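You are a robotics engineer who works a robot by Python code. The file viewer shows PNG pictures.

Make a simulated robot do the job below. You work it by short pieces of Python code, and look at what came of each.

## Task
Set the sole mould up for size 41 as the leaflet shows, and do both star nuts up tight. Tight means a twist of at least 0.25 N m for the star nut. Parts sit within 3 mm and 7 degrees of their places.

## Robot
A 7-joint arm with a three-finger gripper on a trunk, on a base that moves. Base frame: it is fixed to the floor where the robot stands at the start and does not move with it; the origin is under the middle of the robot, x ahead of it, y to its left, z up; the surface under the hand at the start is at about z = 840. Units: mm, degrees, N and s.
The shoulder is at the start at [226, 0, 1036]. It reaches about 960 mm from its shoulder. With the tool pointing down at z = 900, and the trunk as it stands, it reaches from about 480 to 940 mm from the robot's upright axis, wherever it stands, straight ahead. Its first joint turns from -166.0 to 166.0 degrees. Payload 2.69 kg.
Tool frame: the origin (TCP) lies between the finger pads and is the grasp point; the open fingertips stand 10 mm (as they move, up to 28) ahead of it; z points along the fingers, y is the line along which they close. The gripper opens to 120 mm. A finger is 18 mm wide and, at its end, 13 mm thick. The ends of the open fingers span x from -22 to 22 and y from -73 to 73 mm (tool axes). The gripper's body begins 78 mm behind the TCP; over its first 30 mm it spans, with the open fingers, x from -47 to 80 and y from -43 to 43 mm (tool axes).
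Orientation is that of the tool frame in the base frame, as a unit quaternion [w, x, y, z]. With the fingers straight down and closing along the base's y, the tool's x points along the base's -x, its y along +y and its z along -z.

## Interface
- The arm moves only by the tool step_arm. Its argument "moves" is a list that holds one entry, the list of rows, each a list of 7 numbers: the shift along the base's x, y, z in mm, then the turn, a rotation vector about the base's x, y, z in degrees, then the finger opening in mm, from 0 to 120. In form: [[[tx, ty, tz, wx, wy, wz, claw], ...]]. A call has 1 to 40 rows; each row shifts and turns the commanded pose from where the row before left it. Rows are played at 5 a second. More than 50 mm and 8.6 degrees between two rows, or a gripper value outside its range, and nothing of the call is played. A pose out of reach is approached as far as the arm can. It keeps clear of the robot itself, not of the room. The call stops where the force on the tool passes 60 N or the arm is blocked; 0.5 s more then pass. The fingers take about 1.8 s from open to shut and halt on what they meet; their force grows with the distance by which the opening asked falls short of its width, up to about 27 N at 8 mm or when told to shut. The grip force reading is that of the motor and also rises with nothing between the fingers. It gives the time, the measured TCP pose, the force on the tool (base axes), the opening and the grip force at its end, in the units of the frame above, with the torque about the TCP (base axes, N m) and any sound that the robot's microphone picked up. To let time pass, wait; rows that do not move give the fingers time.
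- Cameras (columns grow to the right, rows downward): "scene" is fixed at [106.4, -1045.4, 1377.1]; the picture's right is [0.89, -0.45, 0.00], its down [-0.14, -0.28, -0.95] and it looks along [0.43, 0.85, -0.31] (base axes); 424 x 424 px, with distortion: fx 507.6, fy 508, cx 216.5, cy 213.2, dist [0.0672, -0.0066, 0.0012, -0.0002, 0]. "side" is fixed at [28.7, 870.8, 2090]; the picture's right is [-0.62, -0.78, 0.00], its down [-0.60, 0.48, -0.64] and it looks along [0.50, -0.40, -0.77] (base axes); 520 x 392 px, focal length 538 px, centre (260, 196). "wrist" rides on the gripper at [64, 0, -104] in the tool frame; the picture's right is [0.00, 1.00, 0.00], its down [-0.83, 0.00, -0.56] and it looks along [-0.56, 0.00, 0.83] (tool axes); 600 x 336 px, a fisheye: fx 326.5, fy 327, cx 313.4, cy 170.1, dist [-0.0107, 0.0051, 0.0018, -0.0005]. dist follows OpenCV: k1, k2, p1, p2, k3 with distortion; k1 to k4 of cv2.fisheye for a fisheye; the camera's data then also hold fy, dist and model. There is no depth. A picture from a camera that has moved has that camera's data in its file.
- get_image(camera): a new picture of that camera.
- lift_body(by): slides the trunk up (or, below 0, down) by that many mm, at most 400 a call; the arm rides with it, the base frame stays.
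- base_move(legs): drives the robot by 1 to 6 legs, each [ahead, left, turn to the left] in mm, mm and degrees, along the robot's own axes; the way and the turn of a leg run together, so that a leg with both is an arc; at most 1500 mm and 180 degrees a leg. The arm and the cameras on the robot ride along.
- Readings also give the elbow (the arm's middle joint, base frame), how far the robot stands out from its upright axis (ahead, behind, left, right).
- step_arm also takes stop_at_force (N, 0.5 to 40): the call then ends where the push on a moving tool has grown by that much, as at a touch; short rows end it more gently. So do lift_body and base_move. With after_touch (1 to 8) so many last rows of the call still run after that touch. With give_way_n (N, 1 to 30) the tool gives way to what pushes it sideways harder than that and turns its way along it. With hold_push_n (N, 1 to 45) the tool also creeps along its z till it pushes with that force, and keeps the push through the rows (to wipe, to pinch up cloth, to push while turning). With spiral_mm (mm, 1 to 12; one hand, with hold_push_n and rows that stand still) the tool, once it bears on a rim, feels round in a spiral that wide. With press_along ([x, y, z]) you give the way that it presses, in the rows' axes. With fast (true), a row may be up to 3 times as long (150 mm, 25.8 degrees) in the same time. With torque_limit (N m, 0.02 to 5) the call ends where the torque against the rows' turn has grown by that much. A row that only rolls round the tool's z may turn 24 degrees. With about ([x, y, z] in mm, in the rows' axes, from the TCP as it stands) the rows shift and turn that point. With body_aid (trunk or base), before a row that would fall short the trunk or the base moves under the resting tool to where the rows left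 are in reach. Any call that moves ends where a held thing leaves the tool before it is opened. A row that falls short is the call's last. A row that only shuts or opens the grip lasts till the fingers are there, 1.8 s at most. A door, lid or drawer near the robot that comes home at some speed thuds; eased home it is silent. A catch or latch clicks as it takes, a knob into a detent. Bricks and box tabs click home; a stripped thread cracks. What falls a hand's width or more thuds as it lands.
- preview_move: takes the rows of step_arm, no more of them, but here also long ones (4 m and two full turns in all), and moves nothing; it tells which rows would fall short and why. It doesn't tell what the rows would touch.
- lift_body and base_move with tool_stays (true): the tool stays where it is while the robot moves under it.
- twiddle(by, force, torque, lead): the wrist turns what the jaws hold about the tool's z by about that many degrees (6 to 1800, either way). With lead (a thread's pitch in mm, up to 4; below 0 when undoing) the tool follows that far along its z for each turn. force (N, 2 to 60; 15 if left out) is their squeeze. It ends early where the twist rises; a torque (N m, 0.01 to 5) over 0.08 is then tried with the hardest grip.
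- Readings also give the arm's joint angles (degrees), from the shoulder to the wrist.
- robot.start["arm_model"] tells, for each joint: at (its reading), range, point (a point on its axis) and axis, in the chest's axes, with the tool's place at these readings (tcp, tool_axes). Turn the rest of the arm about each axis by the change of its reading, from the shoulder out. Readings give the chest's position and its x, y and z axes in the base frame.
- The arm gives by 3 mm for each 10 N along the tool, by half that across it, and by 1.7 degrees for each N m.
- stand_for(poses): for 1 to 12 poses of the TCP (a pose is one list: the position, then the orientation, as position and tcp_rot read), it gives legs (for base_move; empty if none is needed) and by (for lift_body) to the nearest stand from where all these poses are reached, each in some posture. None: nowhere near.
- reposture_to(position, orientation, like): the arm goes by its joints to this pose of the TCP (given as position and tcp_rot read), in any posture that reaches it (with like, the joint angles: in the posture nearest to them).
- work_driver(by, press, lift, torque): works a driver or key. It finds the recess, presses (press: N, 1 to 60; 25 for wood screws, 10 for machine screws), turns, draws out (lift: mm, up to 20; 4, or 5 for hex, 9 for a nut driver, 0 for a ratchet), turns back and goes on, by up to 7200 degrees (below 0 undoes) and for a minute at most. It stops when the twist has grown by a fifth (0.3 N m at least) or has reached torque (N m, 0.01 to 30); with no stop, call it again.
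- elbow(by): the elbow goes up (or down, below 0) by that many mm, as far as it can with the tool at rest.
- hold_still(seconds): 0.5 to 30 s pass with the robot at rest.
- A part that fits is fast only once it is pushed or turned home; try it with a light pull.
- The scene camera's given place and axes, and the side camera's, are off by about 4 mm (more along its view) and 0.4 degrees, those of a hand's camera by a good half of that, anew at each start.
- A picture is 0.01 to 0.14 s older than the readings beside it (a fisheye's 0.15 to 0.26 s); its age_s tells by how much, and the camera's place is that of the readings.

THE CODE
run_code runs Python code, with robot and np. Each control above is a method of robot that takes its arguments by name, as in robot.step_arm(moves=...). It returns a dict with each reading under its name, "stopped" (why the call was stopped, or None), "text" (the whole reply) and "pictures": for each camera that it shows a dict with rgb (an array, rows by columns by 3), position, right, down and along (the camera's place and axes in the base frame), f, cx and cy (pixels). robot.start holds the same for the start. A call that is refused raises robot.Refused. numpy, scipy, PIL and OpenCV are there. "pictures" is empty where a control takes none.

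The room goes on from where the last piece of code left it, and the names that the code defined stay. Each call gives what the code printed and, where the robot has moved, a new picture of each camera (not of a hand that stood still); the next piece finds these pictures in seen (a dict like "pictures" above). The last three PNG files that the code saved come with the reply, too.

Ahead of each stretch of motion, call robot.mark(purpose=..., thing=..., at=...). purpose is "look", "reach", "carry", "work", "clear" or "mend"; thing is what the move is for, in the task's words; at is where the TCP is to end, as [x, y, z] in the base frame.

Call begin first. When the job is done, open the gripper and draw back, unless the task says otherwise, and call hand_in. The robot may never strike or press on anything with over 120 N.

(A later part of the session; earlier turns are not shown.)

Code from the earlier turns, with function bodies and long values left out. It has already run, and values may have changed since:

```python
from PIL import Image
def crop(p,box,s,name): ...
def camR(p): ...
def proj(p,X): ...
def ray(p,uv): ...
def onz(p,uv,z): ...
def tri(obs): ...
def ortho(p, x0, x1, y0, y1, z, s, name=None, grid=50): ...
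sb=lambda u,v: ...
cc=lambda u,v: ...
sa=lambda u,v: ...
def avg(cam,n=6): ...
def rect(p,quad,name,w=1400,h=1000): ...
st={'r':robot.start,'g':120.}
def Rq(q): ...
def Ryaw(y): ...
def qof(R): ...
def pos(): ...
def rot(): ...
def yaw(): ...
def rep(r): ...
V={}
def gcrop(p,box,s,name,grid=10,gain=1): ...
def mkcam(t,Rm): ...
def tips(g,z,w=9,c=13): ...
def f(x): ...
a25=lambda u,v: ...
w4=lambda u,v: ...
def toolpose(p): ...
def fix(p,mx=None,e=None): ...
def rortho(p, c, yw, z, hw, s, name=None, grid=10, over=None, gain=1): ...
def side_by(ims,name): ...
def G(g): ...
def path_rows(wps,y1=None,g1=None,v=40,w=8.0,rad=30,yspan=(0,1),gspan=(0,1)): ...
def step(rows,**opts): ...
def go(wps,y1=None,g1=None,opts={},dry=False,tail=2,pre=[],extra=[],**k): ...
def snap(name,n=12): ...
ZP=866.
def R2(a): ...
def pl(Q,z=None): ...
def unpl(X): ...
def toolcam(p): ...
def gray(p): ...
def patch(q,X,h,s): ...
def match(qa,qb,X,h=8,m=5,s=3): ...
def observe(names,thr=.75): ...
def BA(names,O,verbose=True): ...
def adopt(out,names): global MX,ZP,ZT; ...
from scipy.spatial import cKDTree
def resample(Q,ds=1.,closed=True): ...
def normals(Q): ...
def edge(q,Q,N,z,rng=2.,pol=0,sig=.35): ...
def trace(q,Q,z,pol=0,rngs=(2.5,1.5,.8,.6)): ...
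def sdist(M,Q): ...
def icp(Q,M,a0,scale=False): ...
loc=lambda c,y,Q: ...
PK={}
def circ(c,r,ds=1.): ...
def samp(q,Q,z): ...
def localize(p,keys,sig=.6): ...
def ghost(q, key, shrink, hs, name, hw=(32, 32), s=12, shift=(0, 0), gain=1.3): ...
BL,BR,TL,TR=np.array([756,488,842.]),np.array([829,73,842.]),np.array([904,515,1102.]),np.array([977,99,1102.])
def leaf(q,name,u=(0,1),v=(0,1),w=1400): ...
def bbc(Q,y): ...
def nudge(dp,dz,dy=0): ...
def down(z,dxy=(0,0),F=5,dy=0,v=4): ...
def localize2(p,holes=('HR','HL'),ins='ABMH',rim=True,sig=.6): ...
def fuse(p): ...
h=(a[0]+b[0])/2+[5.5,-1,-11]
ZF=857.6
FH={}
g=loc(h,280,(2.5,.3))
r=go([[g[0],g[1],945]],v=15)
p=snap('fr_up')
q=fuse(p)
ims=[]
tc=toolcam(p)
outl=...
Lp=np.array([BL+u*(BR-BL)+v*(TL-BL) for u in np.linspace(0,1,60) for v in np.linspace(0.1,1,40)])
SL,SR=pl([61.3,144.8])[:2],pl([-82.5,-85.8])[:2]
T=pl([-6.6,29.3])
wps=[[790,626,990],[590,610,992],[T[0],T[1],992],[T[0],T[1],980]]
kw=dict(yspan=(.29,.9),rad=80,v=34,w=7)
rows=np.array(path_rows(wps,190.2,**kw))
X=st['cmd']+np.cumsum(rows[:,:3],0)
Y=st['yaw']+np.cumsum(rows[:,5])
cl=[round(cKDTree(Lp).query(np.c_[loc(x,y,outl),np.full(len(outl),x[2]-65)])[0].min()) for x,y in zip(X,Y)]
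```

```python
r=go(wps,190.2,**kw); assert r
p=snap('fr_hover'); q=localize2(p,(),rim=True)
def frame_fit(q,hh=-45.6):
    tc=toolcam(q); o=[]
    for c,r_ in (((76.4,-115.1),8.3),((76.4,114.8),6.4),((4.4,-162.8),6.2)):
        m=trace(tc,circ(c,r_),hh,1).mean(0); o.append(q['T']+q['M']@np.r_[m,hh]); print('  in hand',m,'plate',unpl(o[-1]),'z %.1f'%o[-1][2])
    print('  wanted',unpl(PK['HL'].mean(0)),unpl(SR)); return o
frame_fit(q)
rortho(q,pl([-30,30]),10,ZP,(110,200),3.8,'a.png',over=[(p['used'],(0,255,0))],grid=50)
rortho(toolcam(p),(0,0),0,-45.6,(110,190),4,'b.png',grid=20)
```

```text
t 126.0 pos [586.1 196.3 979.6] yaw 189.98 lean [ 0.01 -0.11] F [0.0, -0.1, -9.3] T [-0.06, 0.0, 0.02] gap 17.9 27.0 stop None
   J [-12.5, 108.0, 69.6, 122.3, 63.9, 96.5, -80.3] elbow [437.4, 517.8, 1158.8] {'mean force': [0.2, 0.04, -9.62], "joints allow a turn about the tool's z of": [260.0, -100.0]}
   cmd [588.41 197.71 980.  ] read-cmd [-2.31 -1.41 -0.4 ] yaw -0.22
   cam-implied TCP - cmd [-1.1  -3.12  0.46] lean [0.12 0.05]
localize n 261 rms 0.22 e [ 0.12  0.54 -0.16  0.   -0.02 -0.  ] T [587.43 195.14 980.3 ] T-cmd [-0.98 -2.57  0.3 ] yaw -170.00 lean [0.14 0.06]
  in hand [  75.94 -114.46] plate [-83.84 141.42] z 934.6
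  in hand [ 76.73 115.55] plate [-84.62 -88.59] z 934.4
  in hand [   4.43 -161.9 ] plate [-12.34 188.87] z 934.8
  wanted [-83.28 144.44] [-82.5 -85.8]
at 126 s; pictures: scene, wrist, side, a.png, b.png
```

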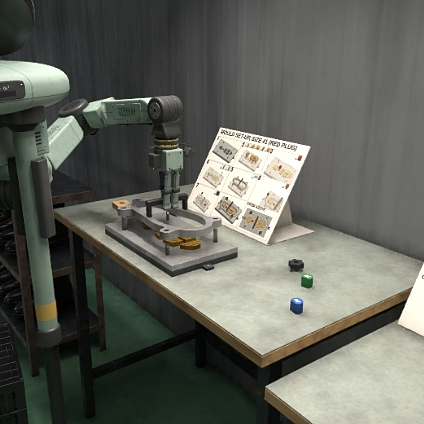

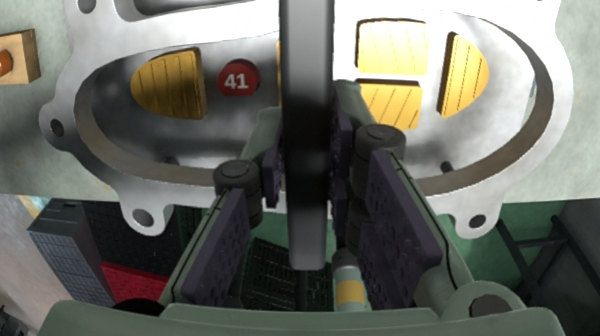

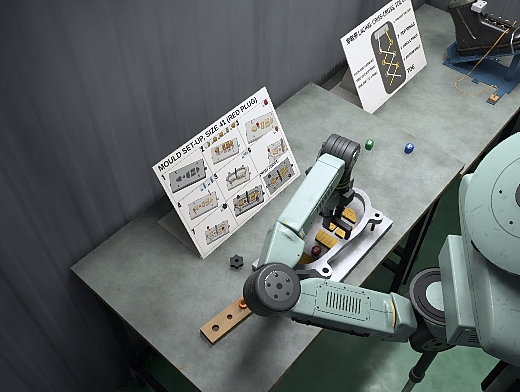

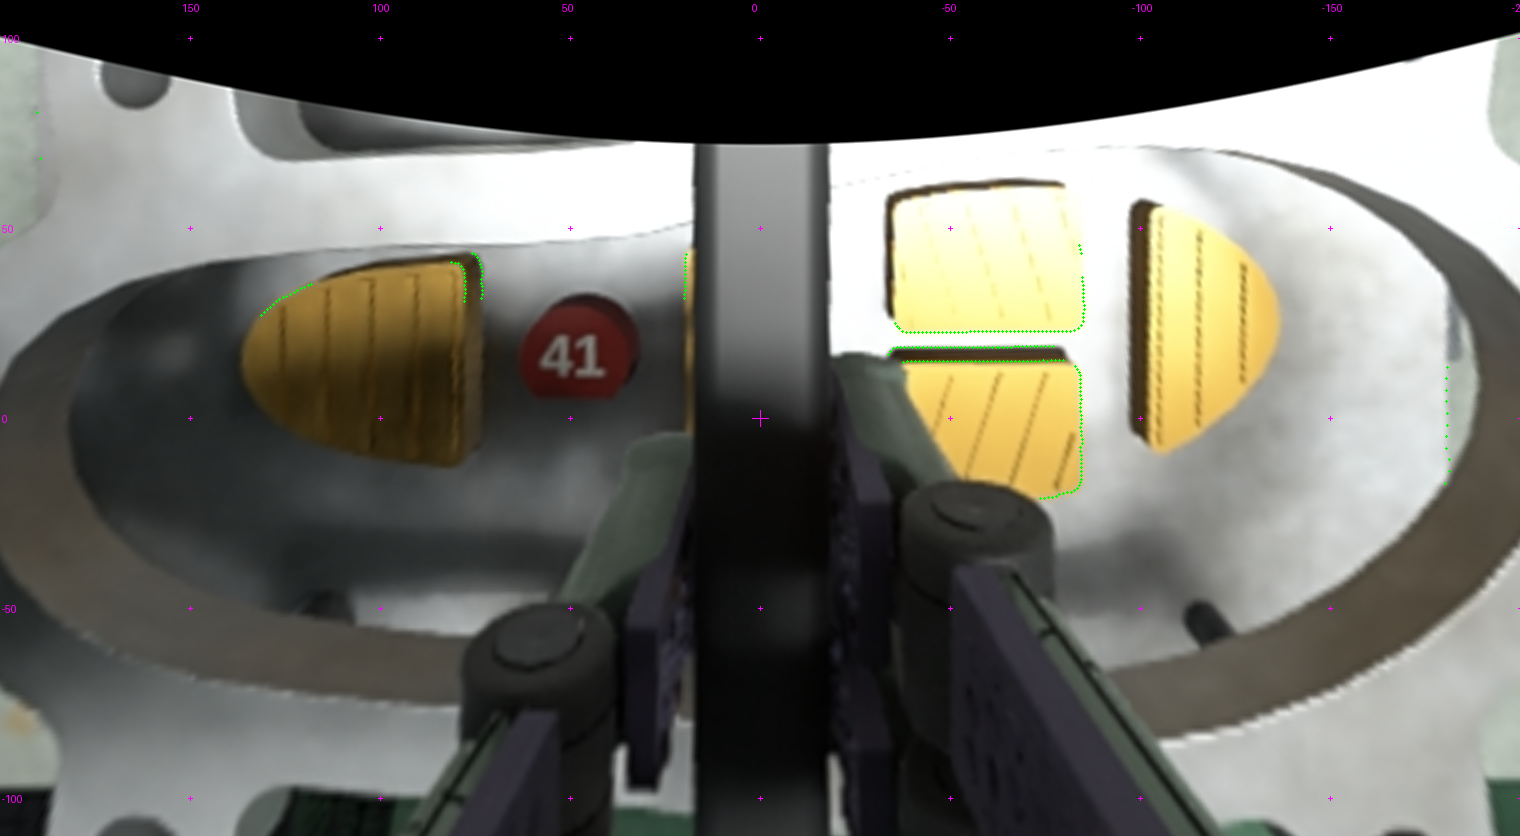

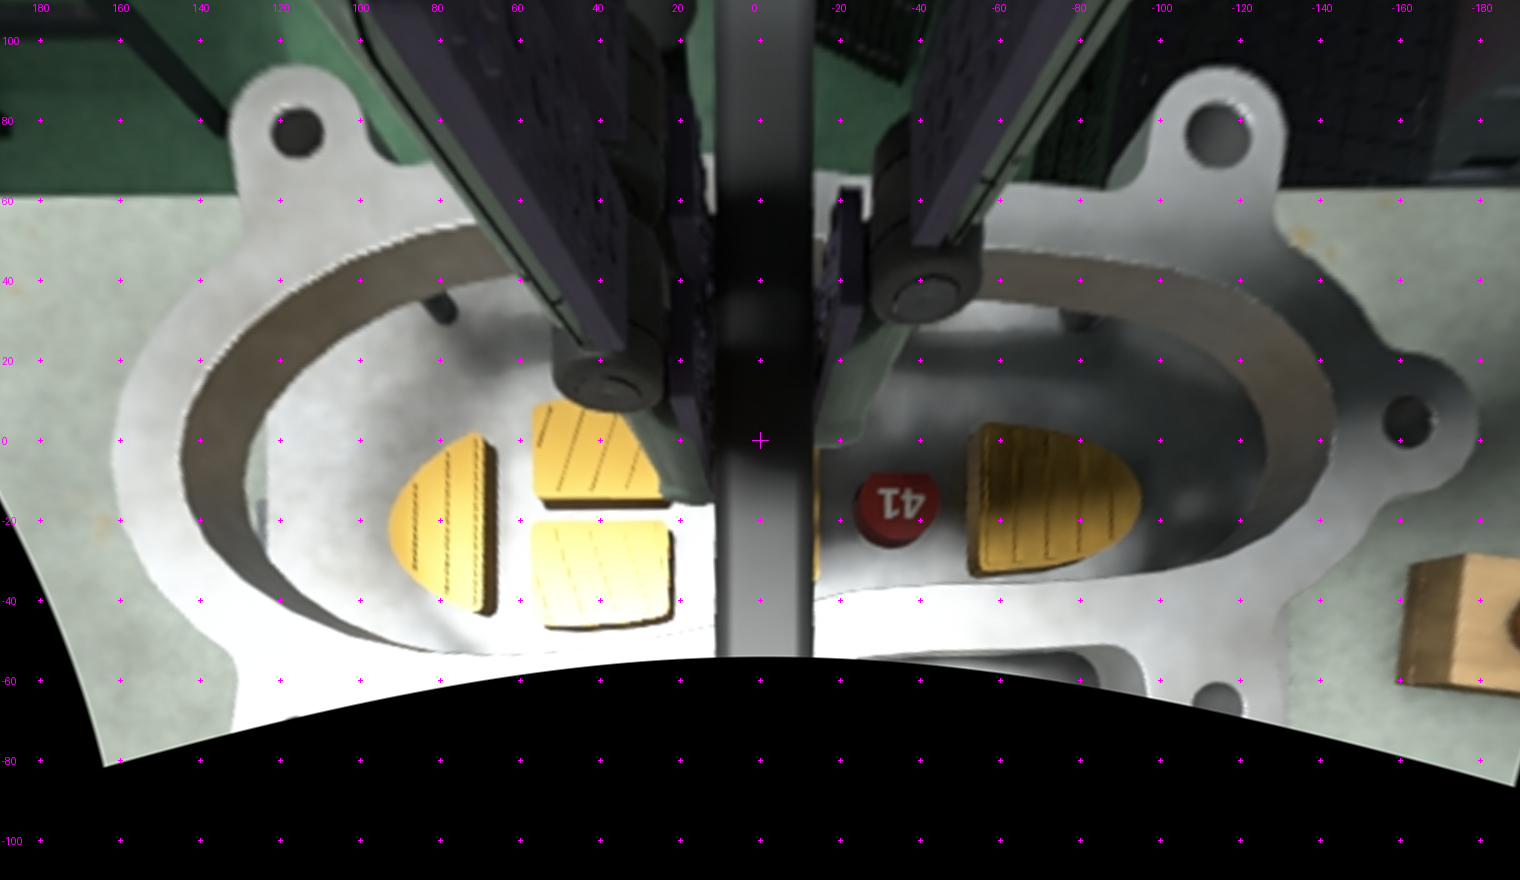

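```python
nudge((1.8,3.1),-6.5,.22)
p=snap('fr_hover2'); q=localize2(p,(),rim=True); frame_fit(q)
side_by([rortho(q,c,10,q['T'][2]-45.6,(14,14),12,grid=5,gain=1.2,over=[(circ(c,r_),(255,0,0))]) for c,r_ in ((PK['HL'].mean(0),8.4),(SR,6.5),(SL,6.5),(PK['HR'].mean(0),6.4))],'a.png')
```

```text
t 126.7 pos [587.5 199.1 973.3] yaw 190.56 lean [ 0.14 -0.22] F [0.6, -0.5, -8.8] T [-0.05, -0.03, 0.02] gap 17.9 26.7 stop None
   J [-13.2, 107.4, 70.3, 122.9, 64.7, 96.0, -80.3] elbow [433.9, 524.0, 1155.0] {'mean force': [0.31, 0.4, -9.46], "joints allow a turn about the tool's z of": [260.0, -100.0]}
   cmd [589.65 201.07 973.5 ] read-cmd [-2.15 -1.97 -0.2 ] yaw 0.14
   cam-implied TCP - cmd [-1.85 -2.08 -0.72] lean [0.1  0.05]
localize n 291 rms 0.20 e [ 0.04  0.34  0.85 -0.03 -0.    0.07] T [587.84 199.33 973.63] T-cmd [-1.8  -1.74  0.13] yaw -169.39 lean [0.1  0.01]
  in hand [  75.95 -114.45] plate [-83.97 144.62] z 927.9
  in hand [ 76.73 115.55] plate [-82.28 -85.37] z 927.9
  in hand [   4.43 -161.9 ] plate [-12.96 192.83] z 928.0
  wanted [-83.28 144.44] [-82.5 -85.8]
at 127 s; pictures: scene, wrist, side, a.png
```

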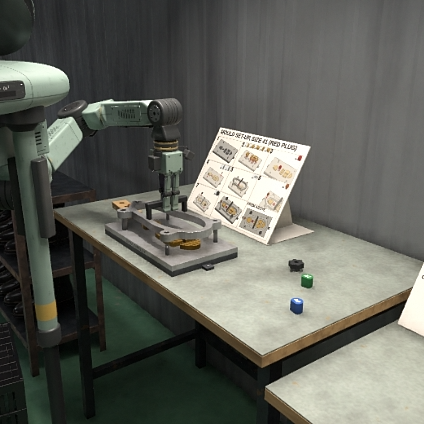

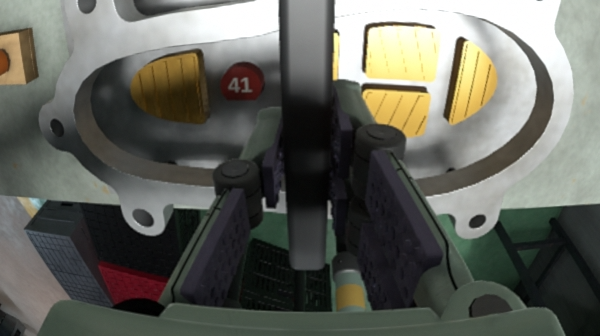

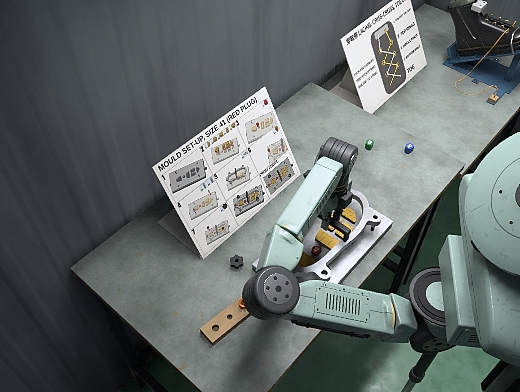

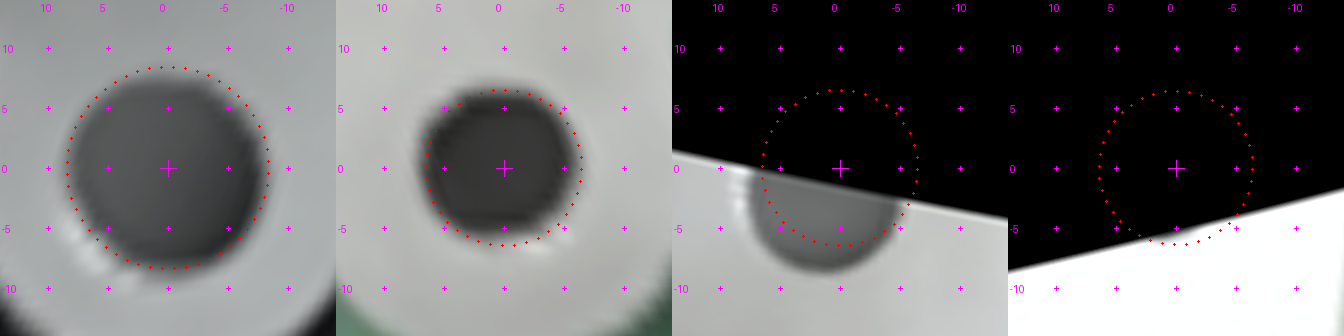

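```python
down(929,R2(10)@[.5,-.6],F=14,dy=-.2)
```

```text
t 129.0 pos [588.6 200.7 953.9] yaw 190.56 lean [ 0.14 -0.22] F [-1.8, -3.2, -7.9] T [0.06, 0.02, -0.02] gap 17.9 27.3 stop stopped in row 9: the force on the tool changed by as much as was asked; the commanded pose now lies on the row's line, as far along as the tool got
   J [-13.2, 106.4, 72.7, 124.0, 66.8, 94.3, -80.4] elbow [437.6, 523.2, 1144.9] {"joints allow a turn about the tool's z of": [260.0, -100.0], 'stopped in row 9': "the force on the tool changed by as much as was asked; the commanded pose now lies on the row's line, as far along as the tool got"}
   planned end [590.24 200.57 929.  ]
at 129 s; pictures: scene, wrist, side
```

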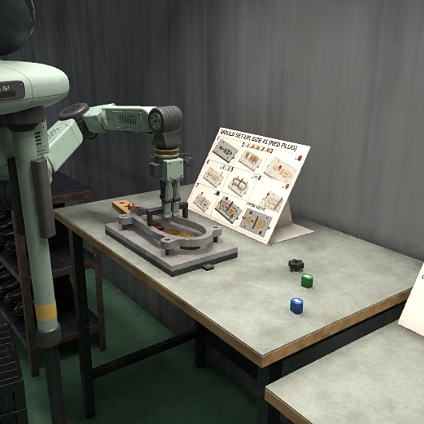

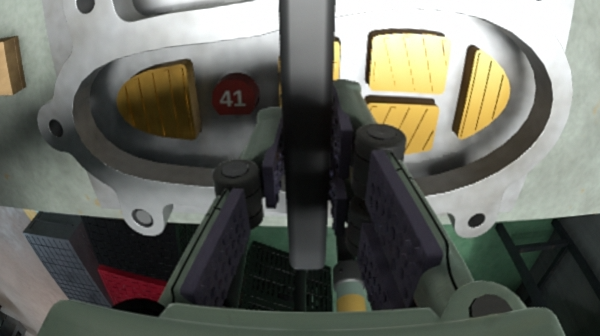

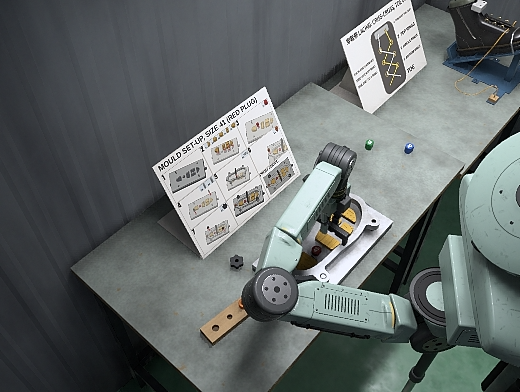

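```python
p=snap('fr_stop'); q=localize2(p,(),rim=True); frame_fit(q)
side_by([rortho(q,c,10,q['T'][2]-45.6,(14,14),12,grid=5,gain=1.2,over=[(circ(c,r_),(255,0,0))]) for c,r_ in ((PK['HL'].mean(0),8.4),(SR,6.5),(SL,6.5),(PK['HR'].mean(0),6.4))],'a.png')
gcrop(avg('scene',4),(95,190,245,280),10,'b.png',grid=0,gain=1.3)
```

```text
cam-implied TCP - cmd [-0.8  -0.09  1.4 ] lean [ 0.03 -0.14]
localize n 303 rms 0.22 e [ 0.07 -0.92 -1.57 -0.   -0.02 -0.01] T [589.52 199.57 953.73] T-cmd [-0.72 -1.   -0.17] yaw -169.58 lean [ 0.05 -0.14]
  in hand [  76.16 -114.95] plate [-82.17 145.21] z 907.8
  in hand [ 75.76 114.56] plate [-80.09 -84.3 ] z 908.4
  in hand [   4.56 -163.16] plate [-10.93 193.94] z 907.7
  wanted [-83.28 144.44] [-82.5 -85.8]
at 129 s; pictures: a.png, b.png
```

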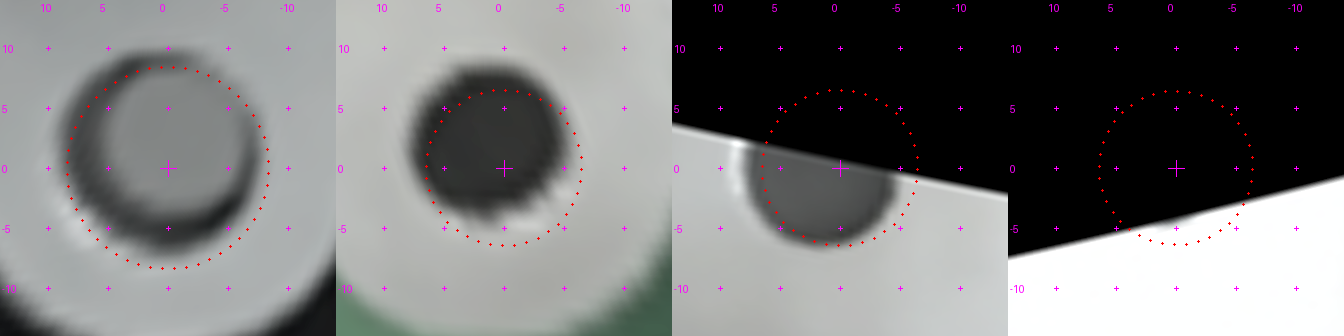

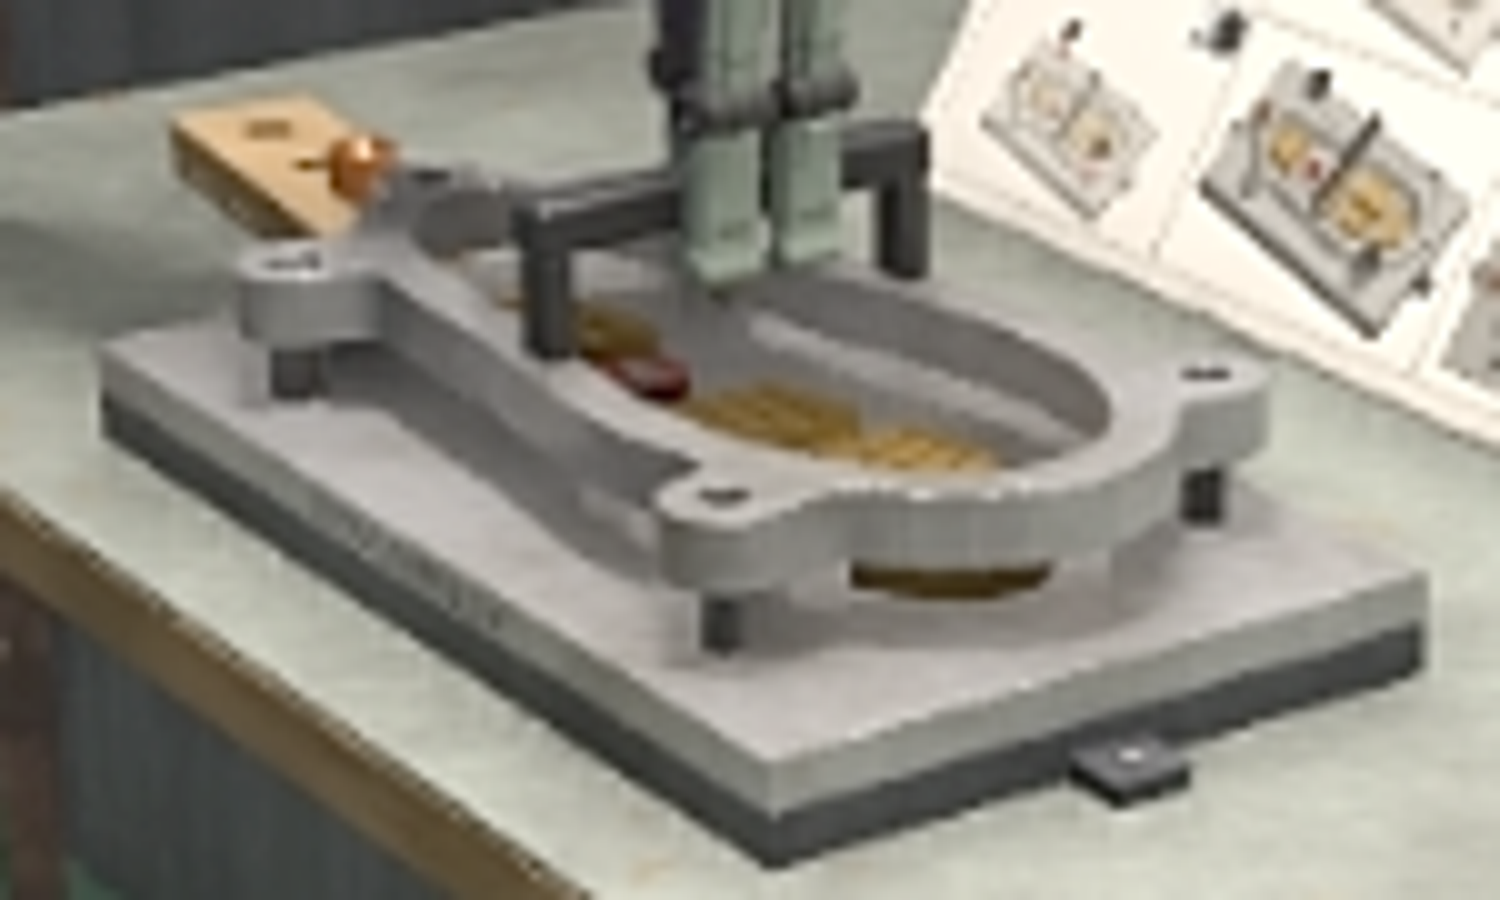

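```python
down(929,R2(10)@[-1.3,-1.5],F=16,dy=-.1,v=3)
```

```text
t 130.3 pos [588.7 200.5 953.4] yaw 190.33 lean [ 0.13 -0.22] F [-1.1, 0.7, -9.0] T [-0.09, 0.02, 0.02] gap 17.9 26.9 stop stopped in row 4: the force on the tool changed by as much as was asked; the commanded pose now lies on the row's line, as far along as the tool got
   J [-13.1, 106.5, 72.8, 124.0, 66.7, 94.1, -80.3] elbow [437.6, 523.2, 1144.9] {"joints allow a turn about the tool's z of": [260.0, -100.0], 'stopped in row 4': "the force on the tool changed by as much as was asked; the commanded pose now lies on the row's line, as far along as the tool got"}
   planned end [589.22 198.87 929.  ]
at 130 s; pictures: scene, wrist, side
```

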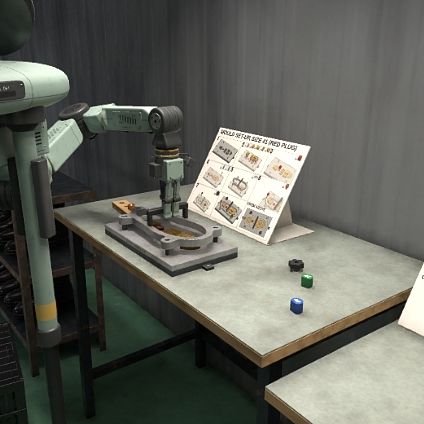

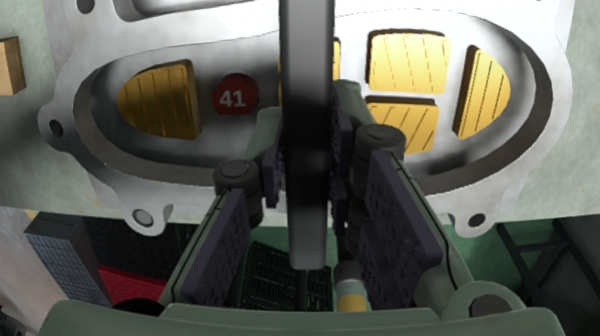

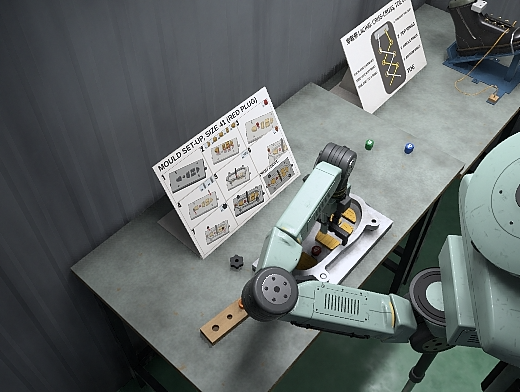

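```python
p=snap('fr_stop2'); q=localize2(p,(),rim=True); frame_fit(q)
side_by([rortho(q,c,10,q['T'][2]-45.6,(14,14),12,grid=5,gain=1.2,over=[(circ(c,r_),(255,0,0))]) for c,r_ in ((PK['HL'].mean(0),8.4),(SR,6.5),(SL,6.5),(PK['HR'].mean(0),6.4))],'a.png')
side_by([gcrop(V['n_hover'],(90,160,140,210),10,None,grid=0),gcrop(V['f1_stop'],(145,0,195,50),10,None,grid=0),gcrop(V['k_hover'],(515,50,565,100),10,None,grid=0)],'b.png')
```

```text
cam-implied TCP - cmd [0.34 1.32 1.45] lean [-0.01 -0.18]
localize n 303 rms 0.22 e [ 0.05 -0.77 -1.34  0.08 -0.02 -0.02] T [589.62 199.42 953.5 ] T-cmd [0.39 0.55 0.1 ] yaw -169.66 lean [ 0.01 -0.1 ]
  in hand [  76.23 -114.76] plate [-82.03 145.  ] z 907.7
  in hand [ 75.69 114.77] plate [-80.13 -84.52] z 908.1
  in hand [   4.7 -163. ] plate [-10.79 193.66] z 907.6
  wanted [-83.28 144.44] [-82.5 -85.8]
at 130 s; pictures: a.png, b.png
```

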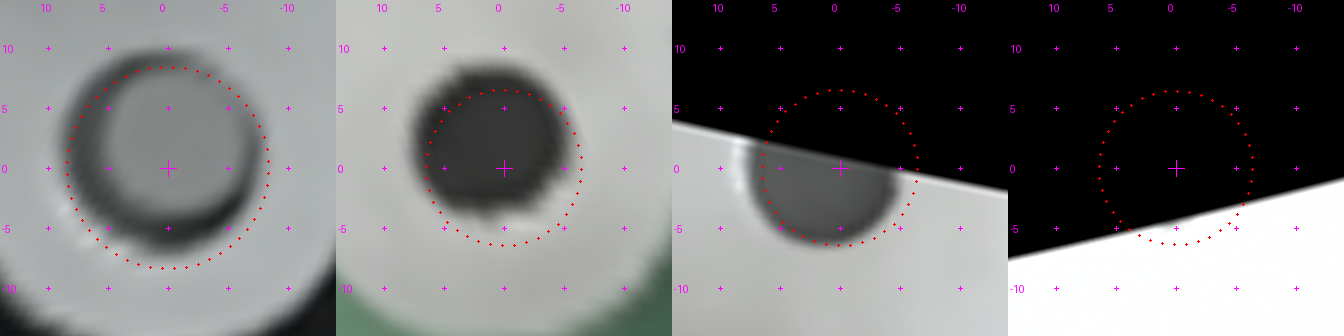

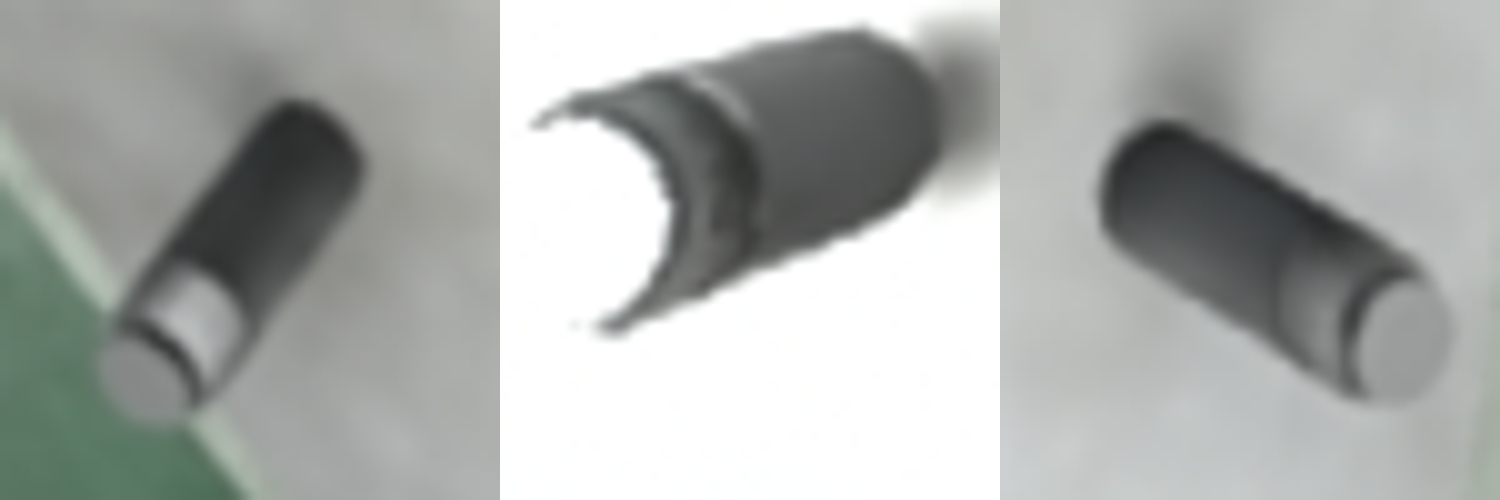

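```python
robot.mark(purpose='work',thing='frame',at=[588,198,933])
nudge((-1.7,-1.1),1.5,-.25)
p=snap('fr_stop3'); q=localize2(p,(),rim=True); frame_fit(q)
side_by([rortho(q,c,10,q['T'][2]-45.6,(14,14),12,grid=5,gain=1.2,over=[(circ(c,r_),(255,0,0))]) for c,r_ in ((PK['HL'].mean(0),8.4),(SR,6.5),(SL,6.5),(PK['HR'].mean(0),6.4))],'a.png')
```

```text
t 130.9 pos [588.3 197.6 955.2] yaw 189.87 lean [ 0.03 -0.34] F [-0.4, 0.2, -9.1] T [-0.04, -0.01, 0.01] gap 17.9 26.8 stop None
   J [-12.8, 106.6, 72.6, 124.0, 66.4, 94.2, -80.2] elbow [438.1, 520.9, 1151.3] {'mean force': [0.14, 0.02, -9.38], "joints allow a turn about the tool's z of": [260.0, -100.0]}
   cmd [587.74 197.49 954.9 ] read-cmd [0.56 0.11 0.3 ] yaw -0.00
   cam-implied TCP - cmd [ 0.39 -1.41  0.39] lean [ 0.03 -0.16]
localize n 288 rms 0.22 e [ 0.25  0.61 -0.18 -0.05 -0.04 -0.05] T [588.39 196.68 955.12] T-cmd [ 0.65 -0.8   0.22] yaw -170.19 lean [ 0.07 -0.21]
  in hand [  76.23 -114.76] plate [-82.62 143.14] z 909.0
  in hand [ 75.74 114.79] plate [-82.9  -86.42] z 909.9
  in hand [   4.63 -162.91] plate [-10.86 191.05] z 908.9
  wanted [-83.28 144.44] [-82.5 -85.8]
at 131 s; pictures: scene, wrist, side, a.png
```

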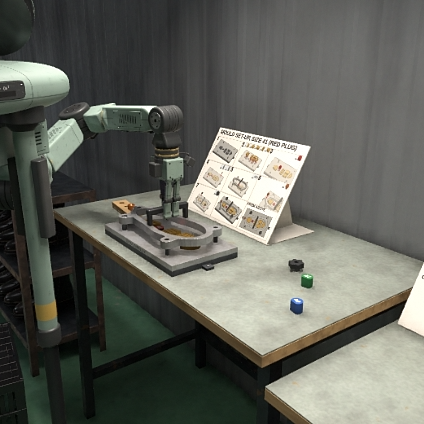

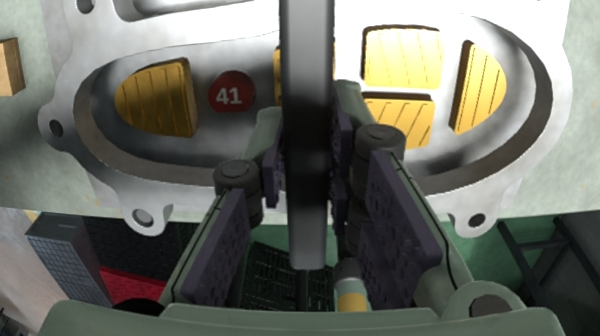

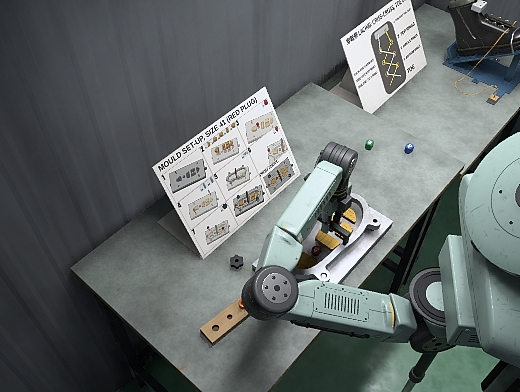

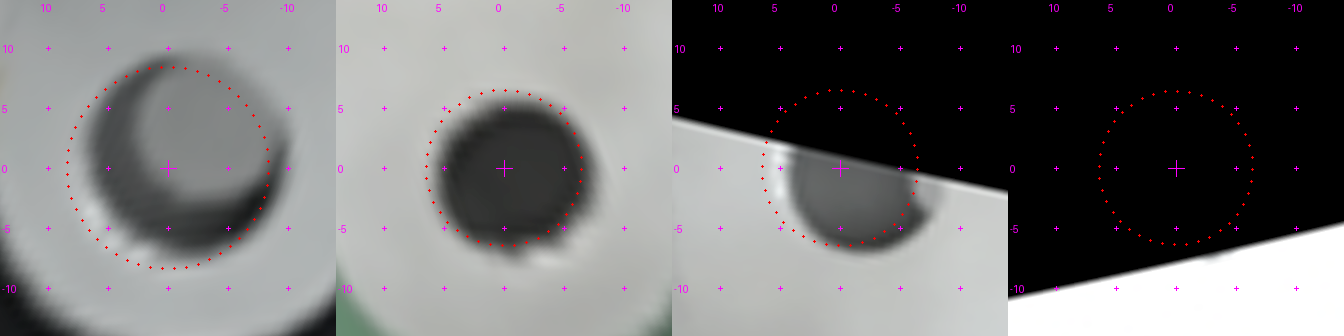

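```python
down(929,R2(10)@[0,1.0],F=18,dy=.1,v=3)
```

```text
t 133.3 pos [587.2 196.6 933.7] yaw 189.98 lean [ 0.13 -0.22] F [2.7, -1.4, 4.7] T [-0.02, 0.1, 0.09] gap 17.9 26.8 stop None
   J [-13.1, 105.4, 75.3, 125.6, 68.9, 92.4, -80.7] elbow [440.1, 527.1, 1141.4] {"joints allow a turn about the tool's z of": [260.0, -100.0]}
   cmd [587.57 198.47 929.  ] read-cmd [-0.37 -1.87  4.7 ] yaw 0.01
at 133 s; pictures: scene, wrist, side
```

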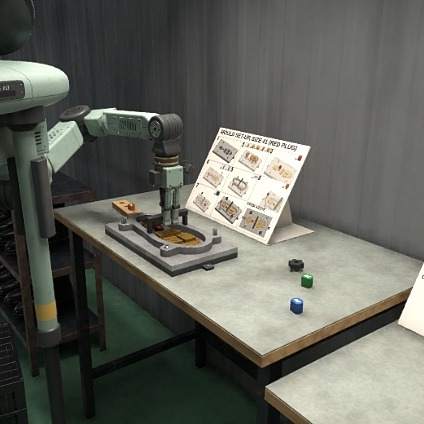

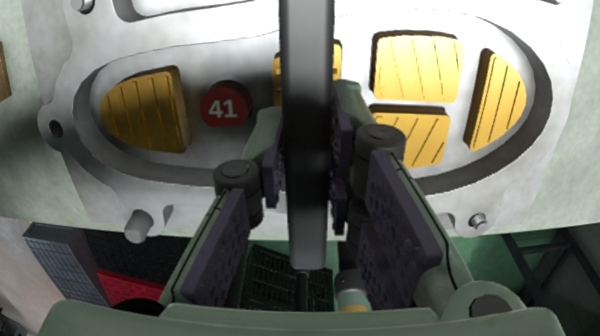

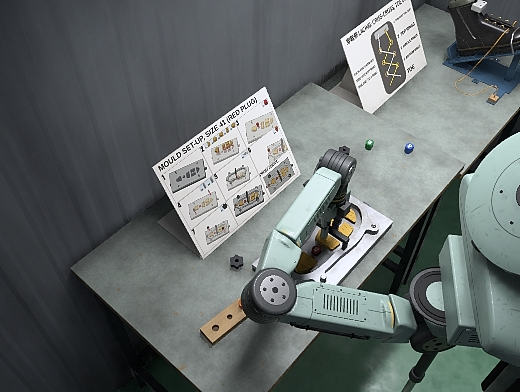

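```python
robot.mark(purpose='clear',thing='frame',at=[587,197,975])
step([[0,0,3,0,0,0,44],G(44),G(44)])
p=snap('fr_seat'); q=localize2(p,(),rim=True)
BH=trace(q,circ(pl([-11.4,192.3]),6.2),ZP+20,1); print('bush hole',unpl(BH.mean(0)),np.ptp(BH,axis=0))
st['cmd']=q['T'].copy(); c=st['cmd']
robot.mark(purpose='reach',thing='bush',at=[574,492,890])
r=go([[c[0],c[1],980],[573.7,492.3,960],[573.7,492.3,918]],190,rad=25); assert r
p=snap('b_pre'); q=fuse(p); print(q['T'])
side_by([rortho(q,(573.7,492.3),190,z,(25,18),14,grid=5,gain=1.3) for z in (875.5,857.3)],'a.png')
gcrop(avg('scene',4),(95,190,245,280),10,'b.png',grid=0,gain=1.3)
crop(p,(0,0,600,336),2.5,'c.png')
```

```text
t 134.8 pos [587.3 199.9 930.1] yaw 189.98 lean [ 0.13 -0.22] F [0.1, 0.2, -0.4] T [-0.01, 0.01, -0.01] gap 44.1 0.0 stop None
   J [-13.2, 105.3, 75.6, 125.8, 69.2, 92.2, -80.7] elbow [437.7, 527.6, 1137.9] {'mean force': [-0.01, 0.27, 0.0], "joints allow a turn about the tool's z of": [260.0, -100.0]}
   cmd [587.57 198.47 932.  ] read-cmd [-0.27  1.43 -1.9 ] yaw 0.01
   cam-implied TCP - cmd [ 0.26 -0.4  -1.5 ] lean [ 0.01 -0.03]
localize n 235 rms 0.24 e [-0.11  0.56  1.    0.01 -0.06 -0.06] T [587.72 198.64 931.5 ] T-cmd [ 0.16  0.16 -0.5 ] yaw -169.99 lean [ 0.07 -0.02]
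bush hole [-12.5  193.01] [12.62 12.8 ]
t 137.8 pos [573.5 492.9 917.6] yaw 189.98 lean [ 0.02 -0.23] F [0.2, 0.1, -0.3] T [0.03, 0.01, -0.02] gap 44.1 0.2 stop None
   J [-49.8, 102.1, 79.1, 116.2, 74.1, 94.2, -33.9] elbow [229.5, 607.6, 1115.9] {'mean force': [-0.18, -0.04, 0.26], "joints allow a turn about the tool's z of": [210.0, -140.0]}
   cmd [573.7 492.3 918. ] read-cmd [-0.2  0.6 -0.4] yaw -0.02
   cam-implied TCP - cmd [-0.09 -1.46  1.24] lean [ 0.06 -0.04]
[573.56 491.87 918.42]
at 138 s; pictures: scene, wrist, side, a.png, b.png, c.png
```

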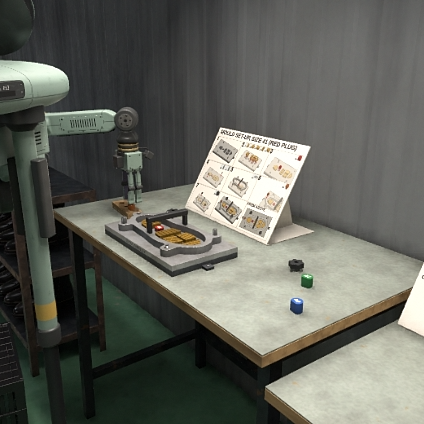

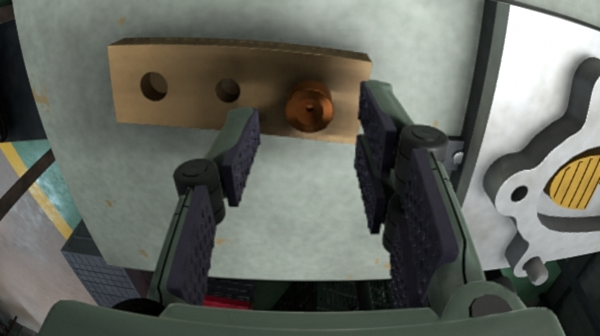

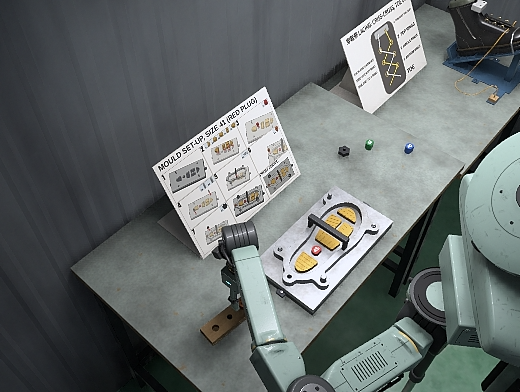

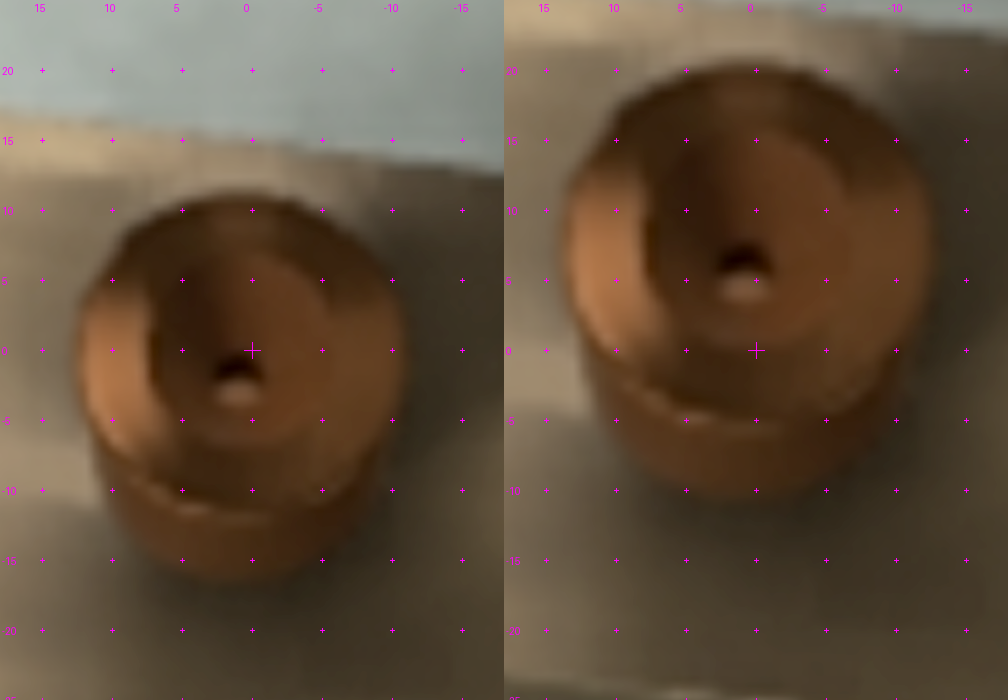

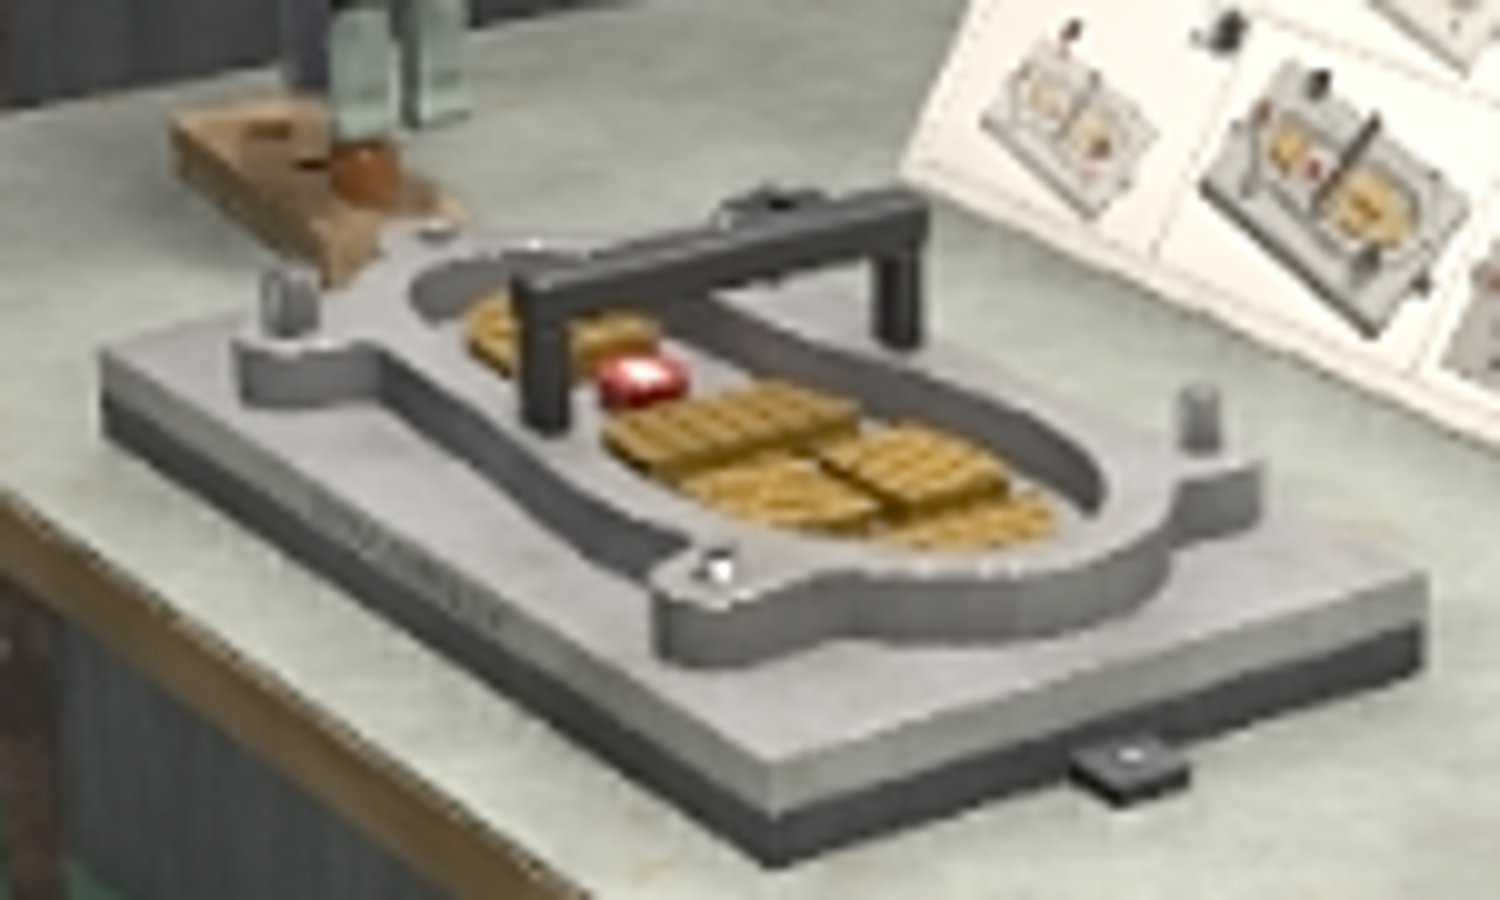

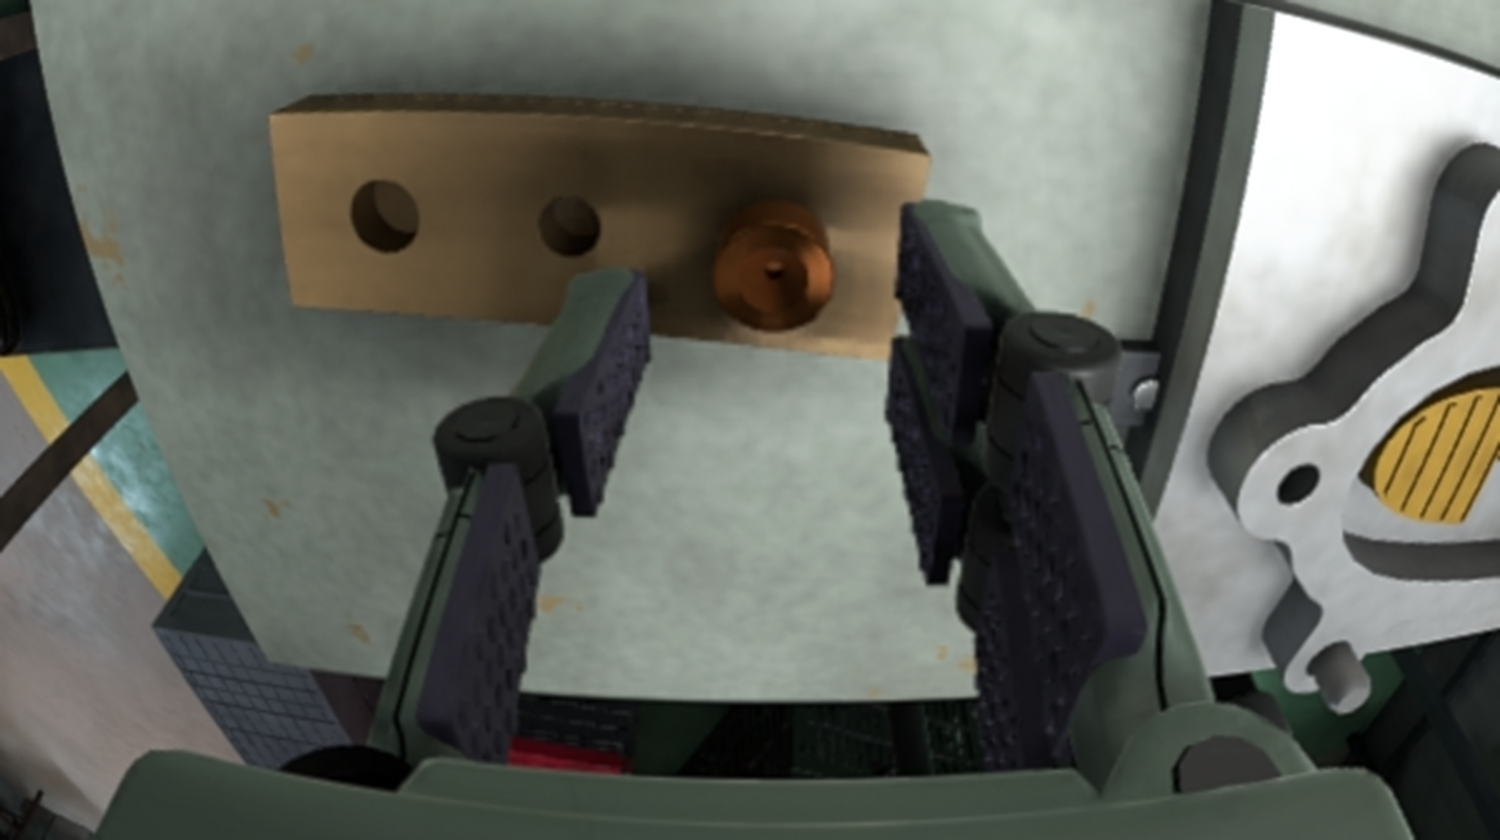

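```python
print(unpl(trace(q,BH,ZP+20,1).mean(0)))
st['cmd']=q['T'].copy()
r=go([[572.9,491.6,888.8]],190,36,v=20,tail=0,extra=[G(10)]); assert r
assert 20<st['r']['finger_gap']<26
T=BH.mean(0)
robot.mark(purpose='carry',thing='bush',at=[554,358,919])
r=go([[572.9,491.6,958],[T[0],T[1],958],[T[0],T[1],943]],190,rad=22,v=30); assert r
p=snap('b_hover'); q=localize2(p,())
side_by([rortho(q,T,190,z,(25,18),14,grid=5,gain=1.5,over=[(circ(T,r_),(0,255,0))]) for z,r_ in ((q['T'][2]-15.5,12),(q['T'][2]-31,12),(ZP+20,6.3))],'a.png')
```

```text
[-12.43 192.5 ]
t 139.4 pos [574.6 494.2 888.2] yaw 189.98 lean [ 0.02 -0.23] F [-0.1, -0.3, 0.6] T [-0.03, 0.0, -0.01] gap 23.3 25.7 stop None
   J [-49.8, 100.2, 82.4, 117.5, 77.3, 91.9, -34.3] elbow [232.6, 610.7, 1102.4] {"joints allow a turn about the tool's z of": [200.0, -140.0]}
   cmd [572.9 491.6 888.8] read-cmd [ 1.7  2.6 -0.6] yaw -0.02
t 141.8 pos [554.3 354.9 943.2] yaw 189.98 lean [ 0.02 -0.23] F [-0.2, 0.1, -0.5] T [-0.03, 0.0, -0.02] gap 23.3 26.7 stop None
   J [-41.9, 108.3, 73.4, 128.8, 65.4, 90.8, -55.5] elbow [275.9, 592.1, 1160.8] {'mean force': [0.02, 0.06, -0.85], "joints allow a turn about the tool's z of": [230.0, -120.0]}
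   cmd [554.17 357.91 943.  ] read-cmd [ 0.13 -3.01  0.2 ] yaw -0.02
   cam-implied TCP - cmd [ 0.89 -2.99  0.25] lean [-0.03 -0.09]
localize n 609 rms 0.23 e [-1.06  1.13  0.26  0.01  0.02  0.01] T [553.99 356.04 943.51] T-cmd [-0.18 -1.87  0.51] yaw -169.96 lean [-0.04 -0.08]
at 142 s; pictures: scene, wrist, side, a.png
```

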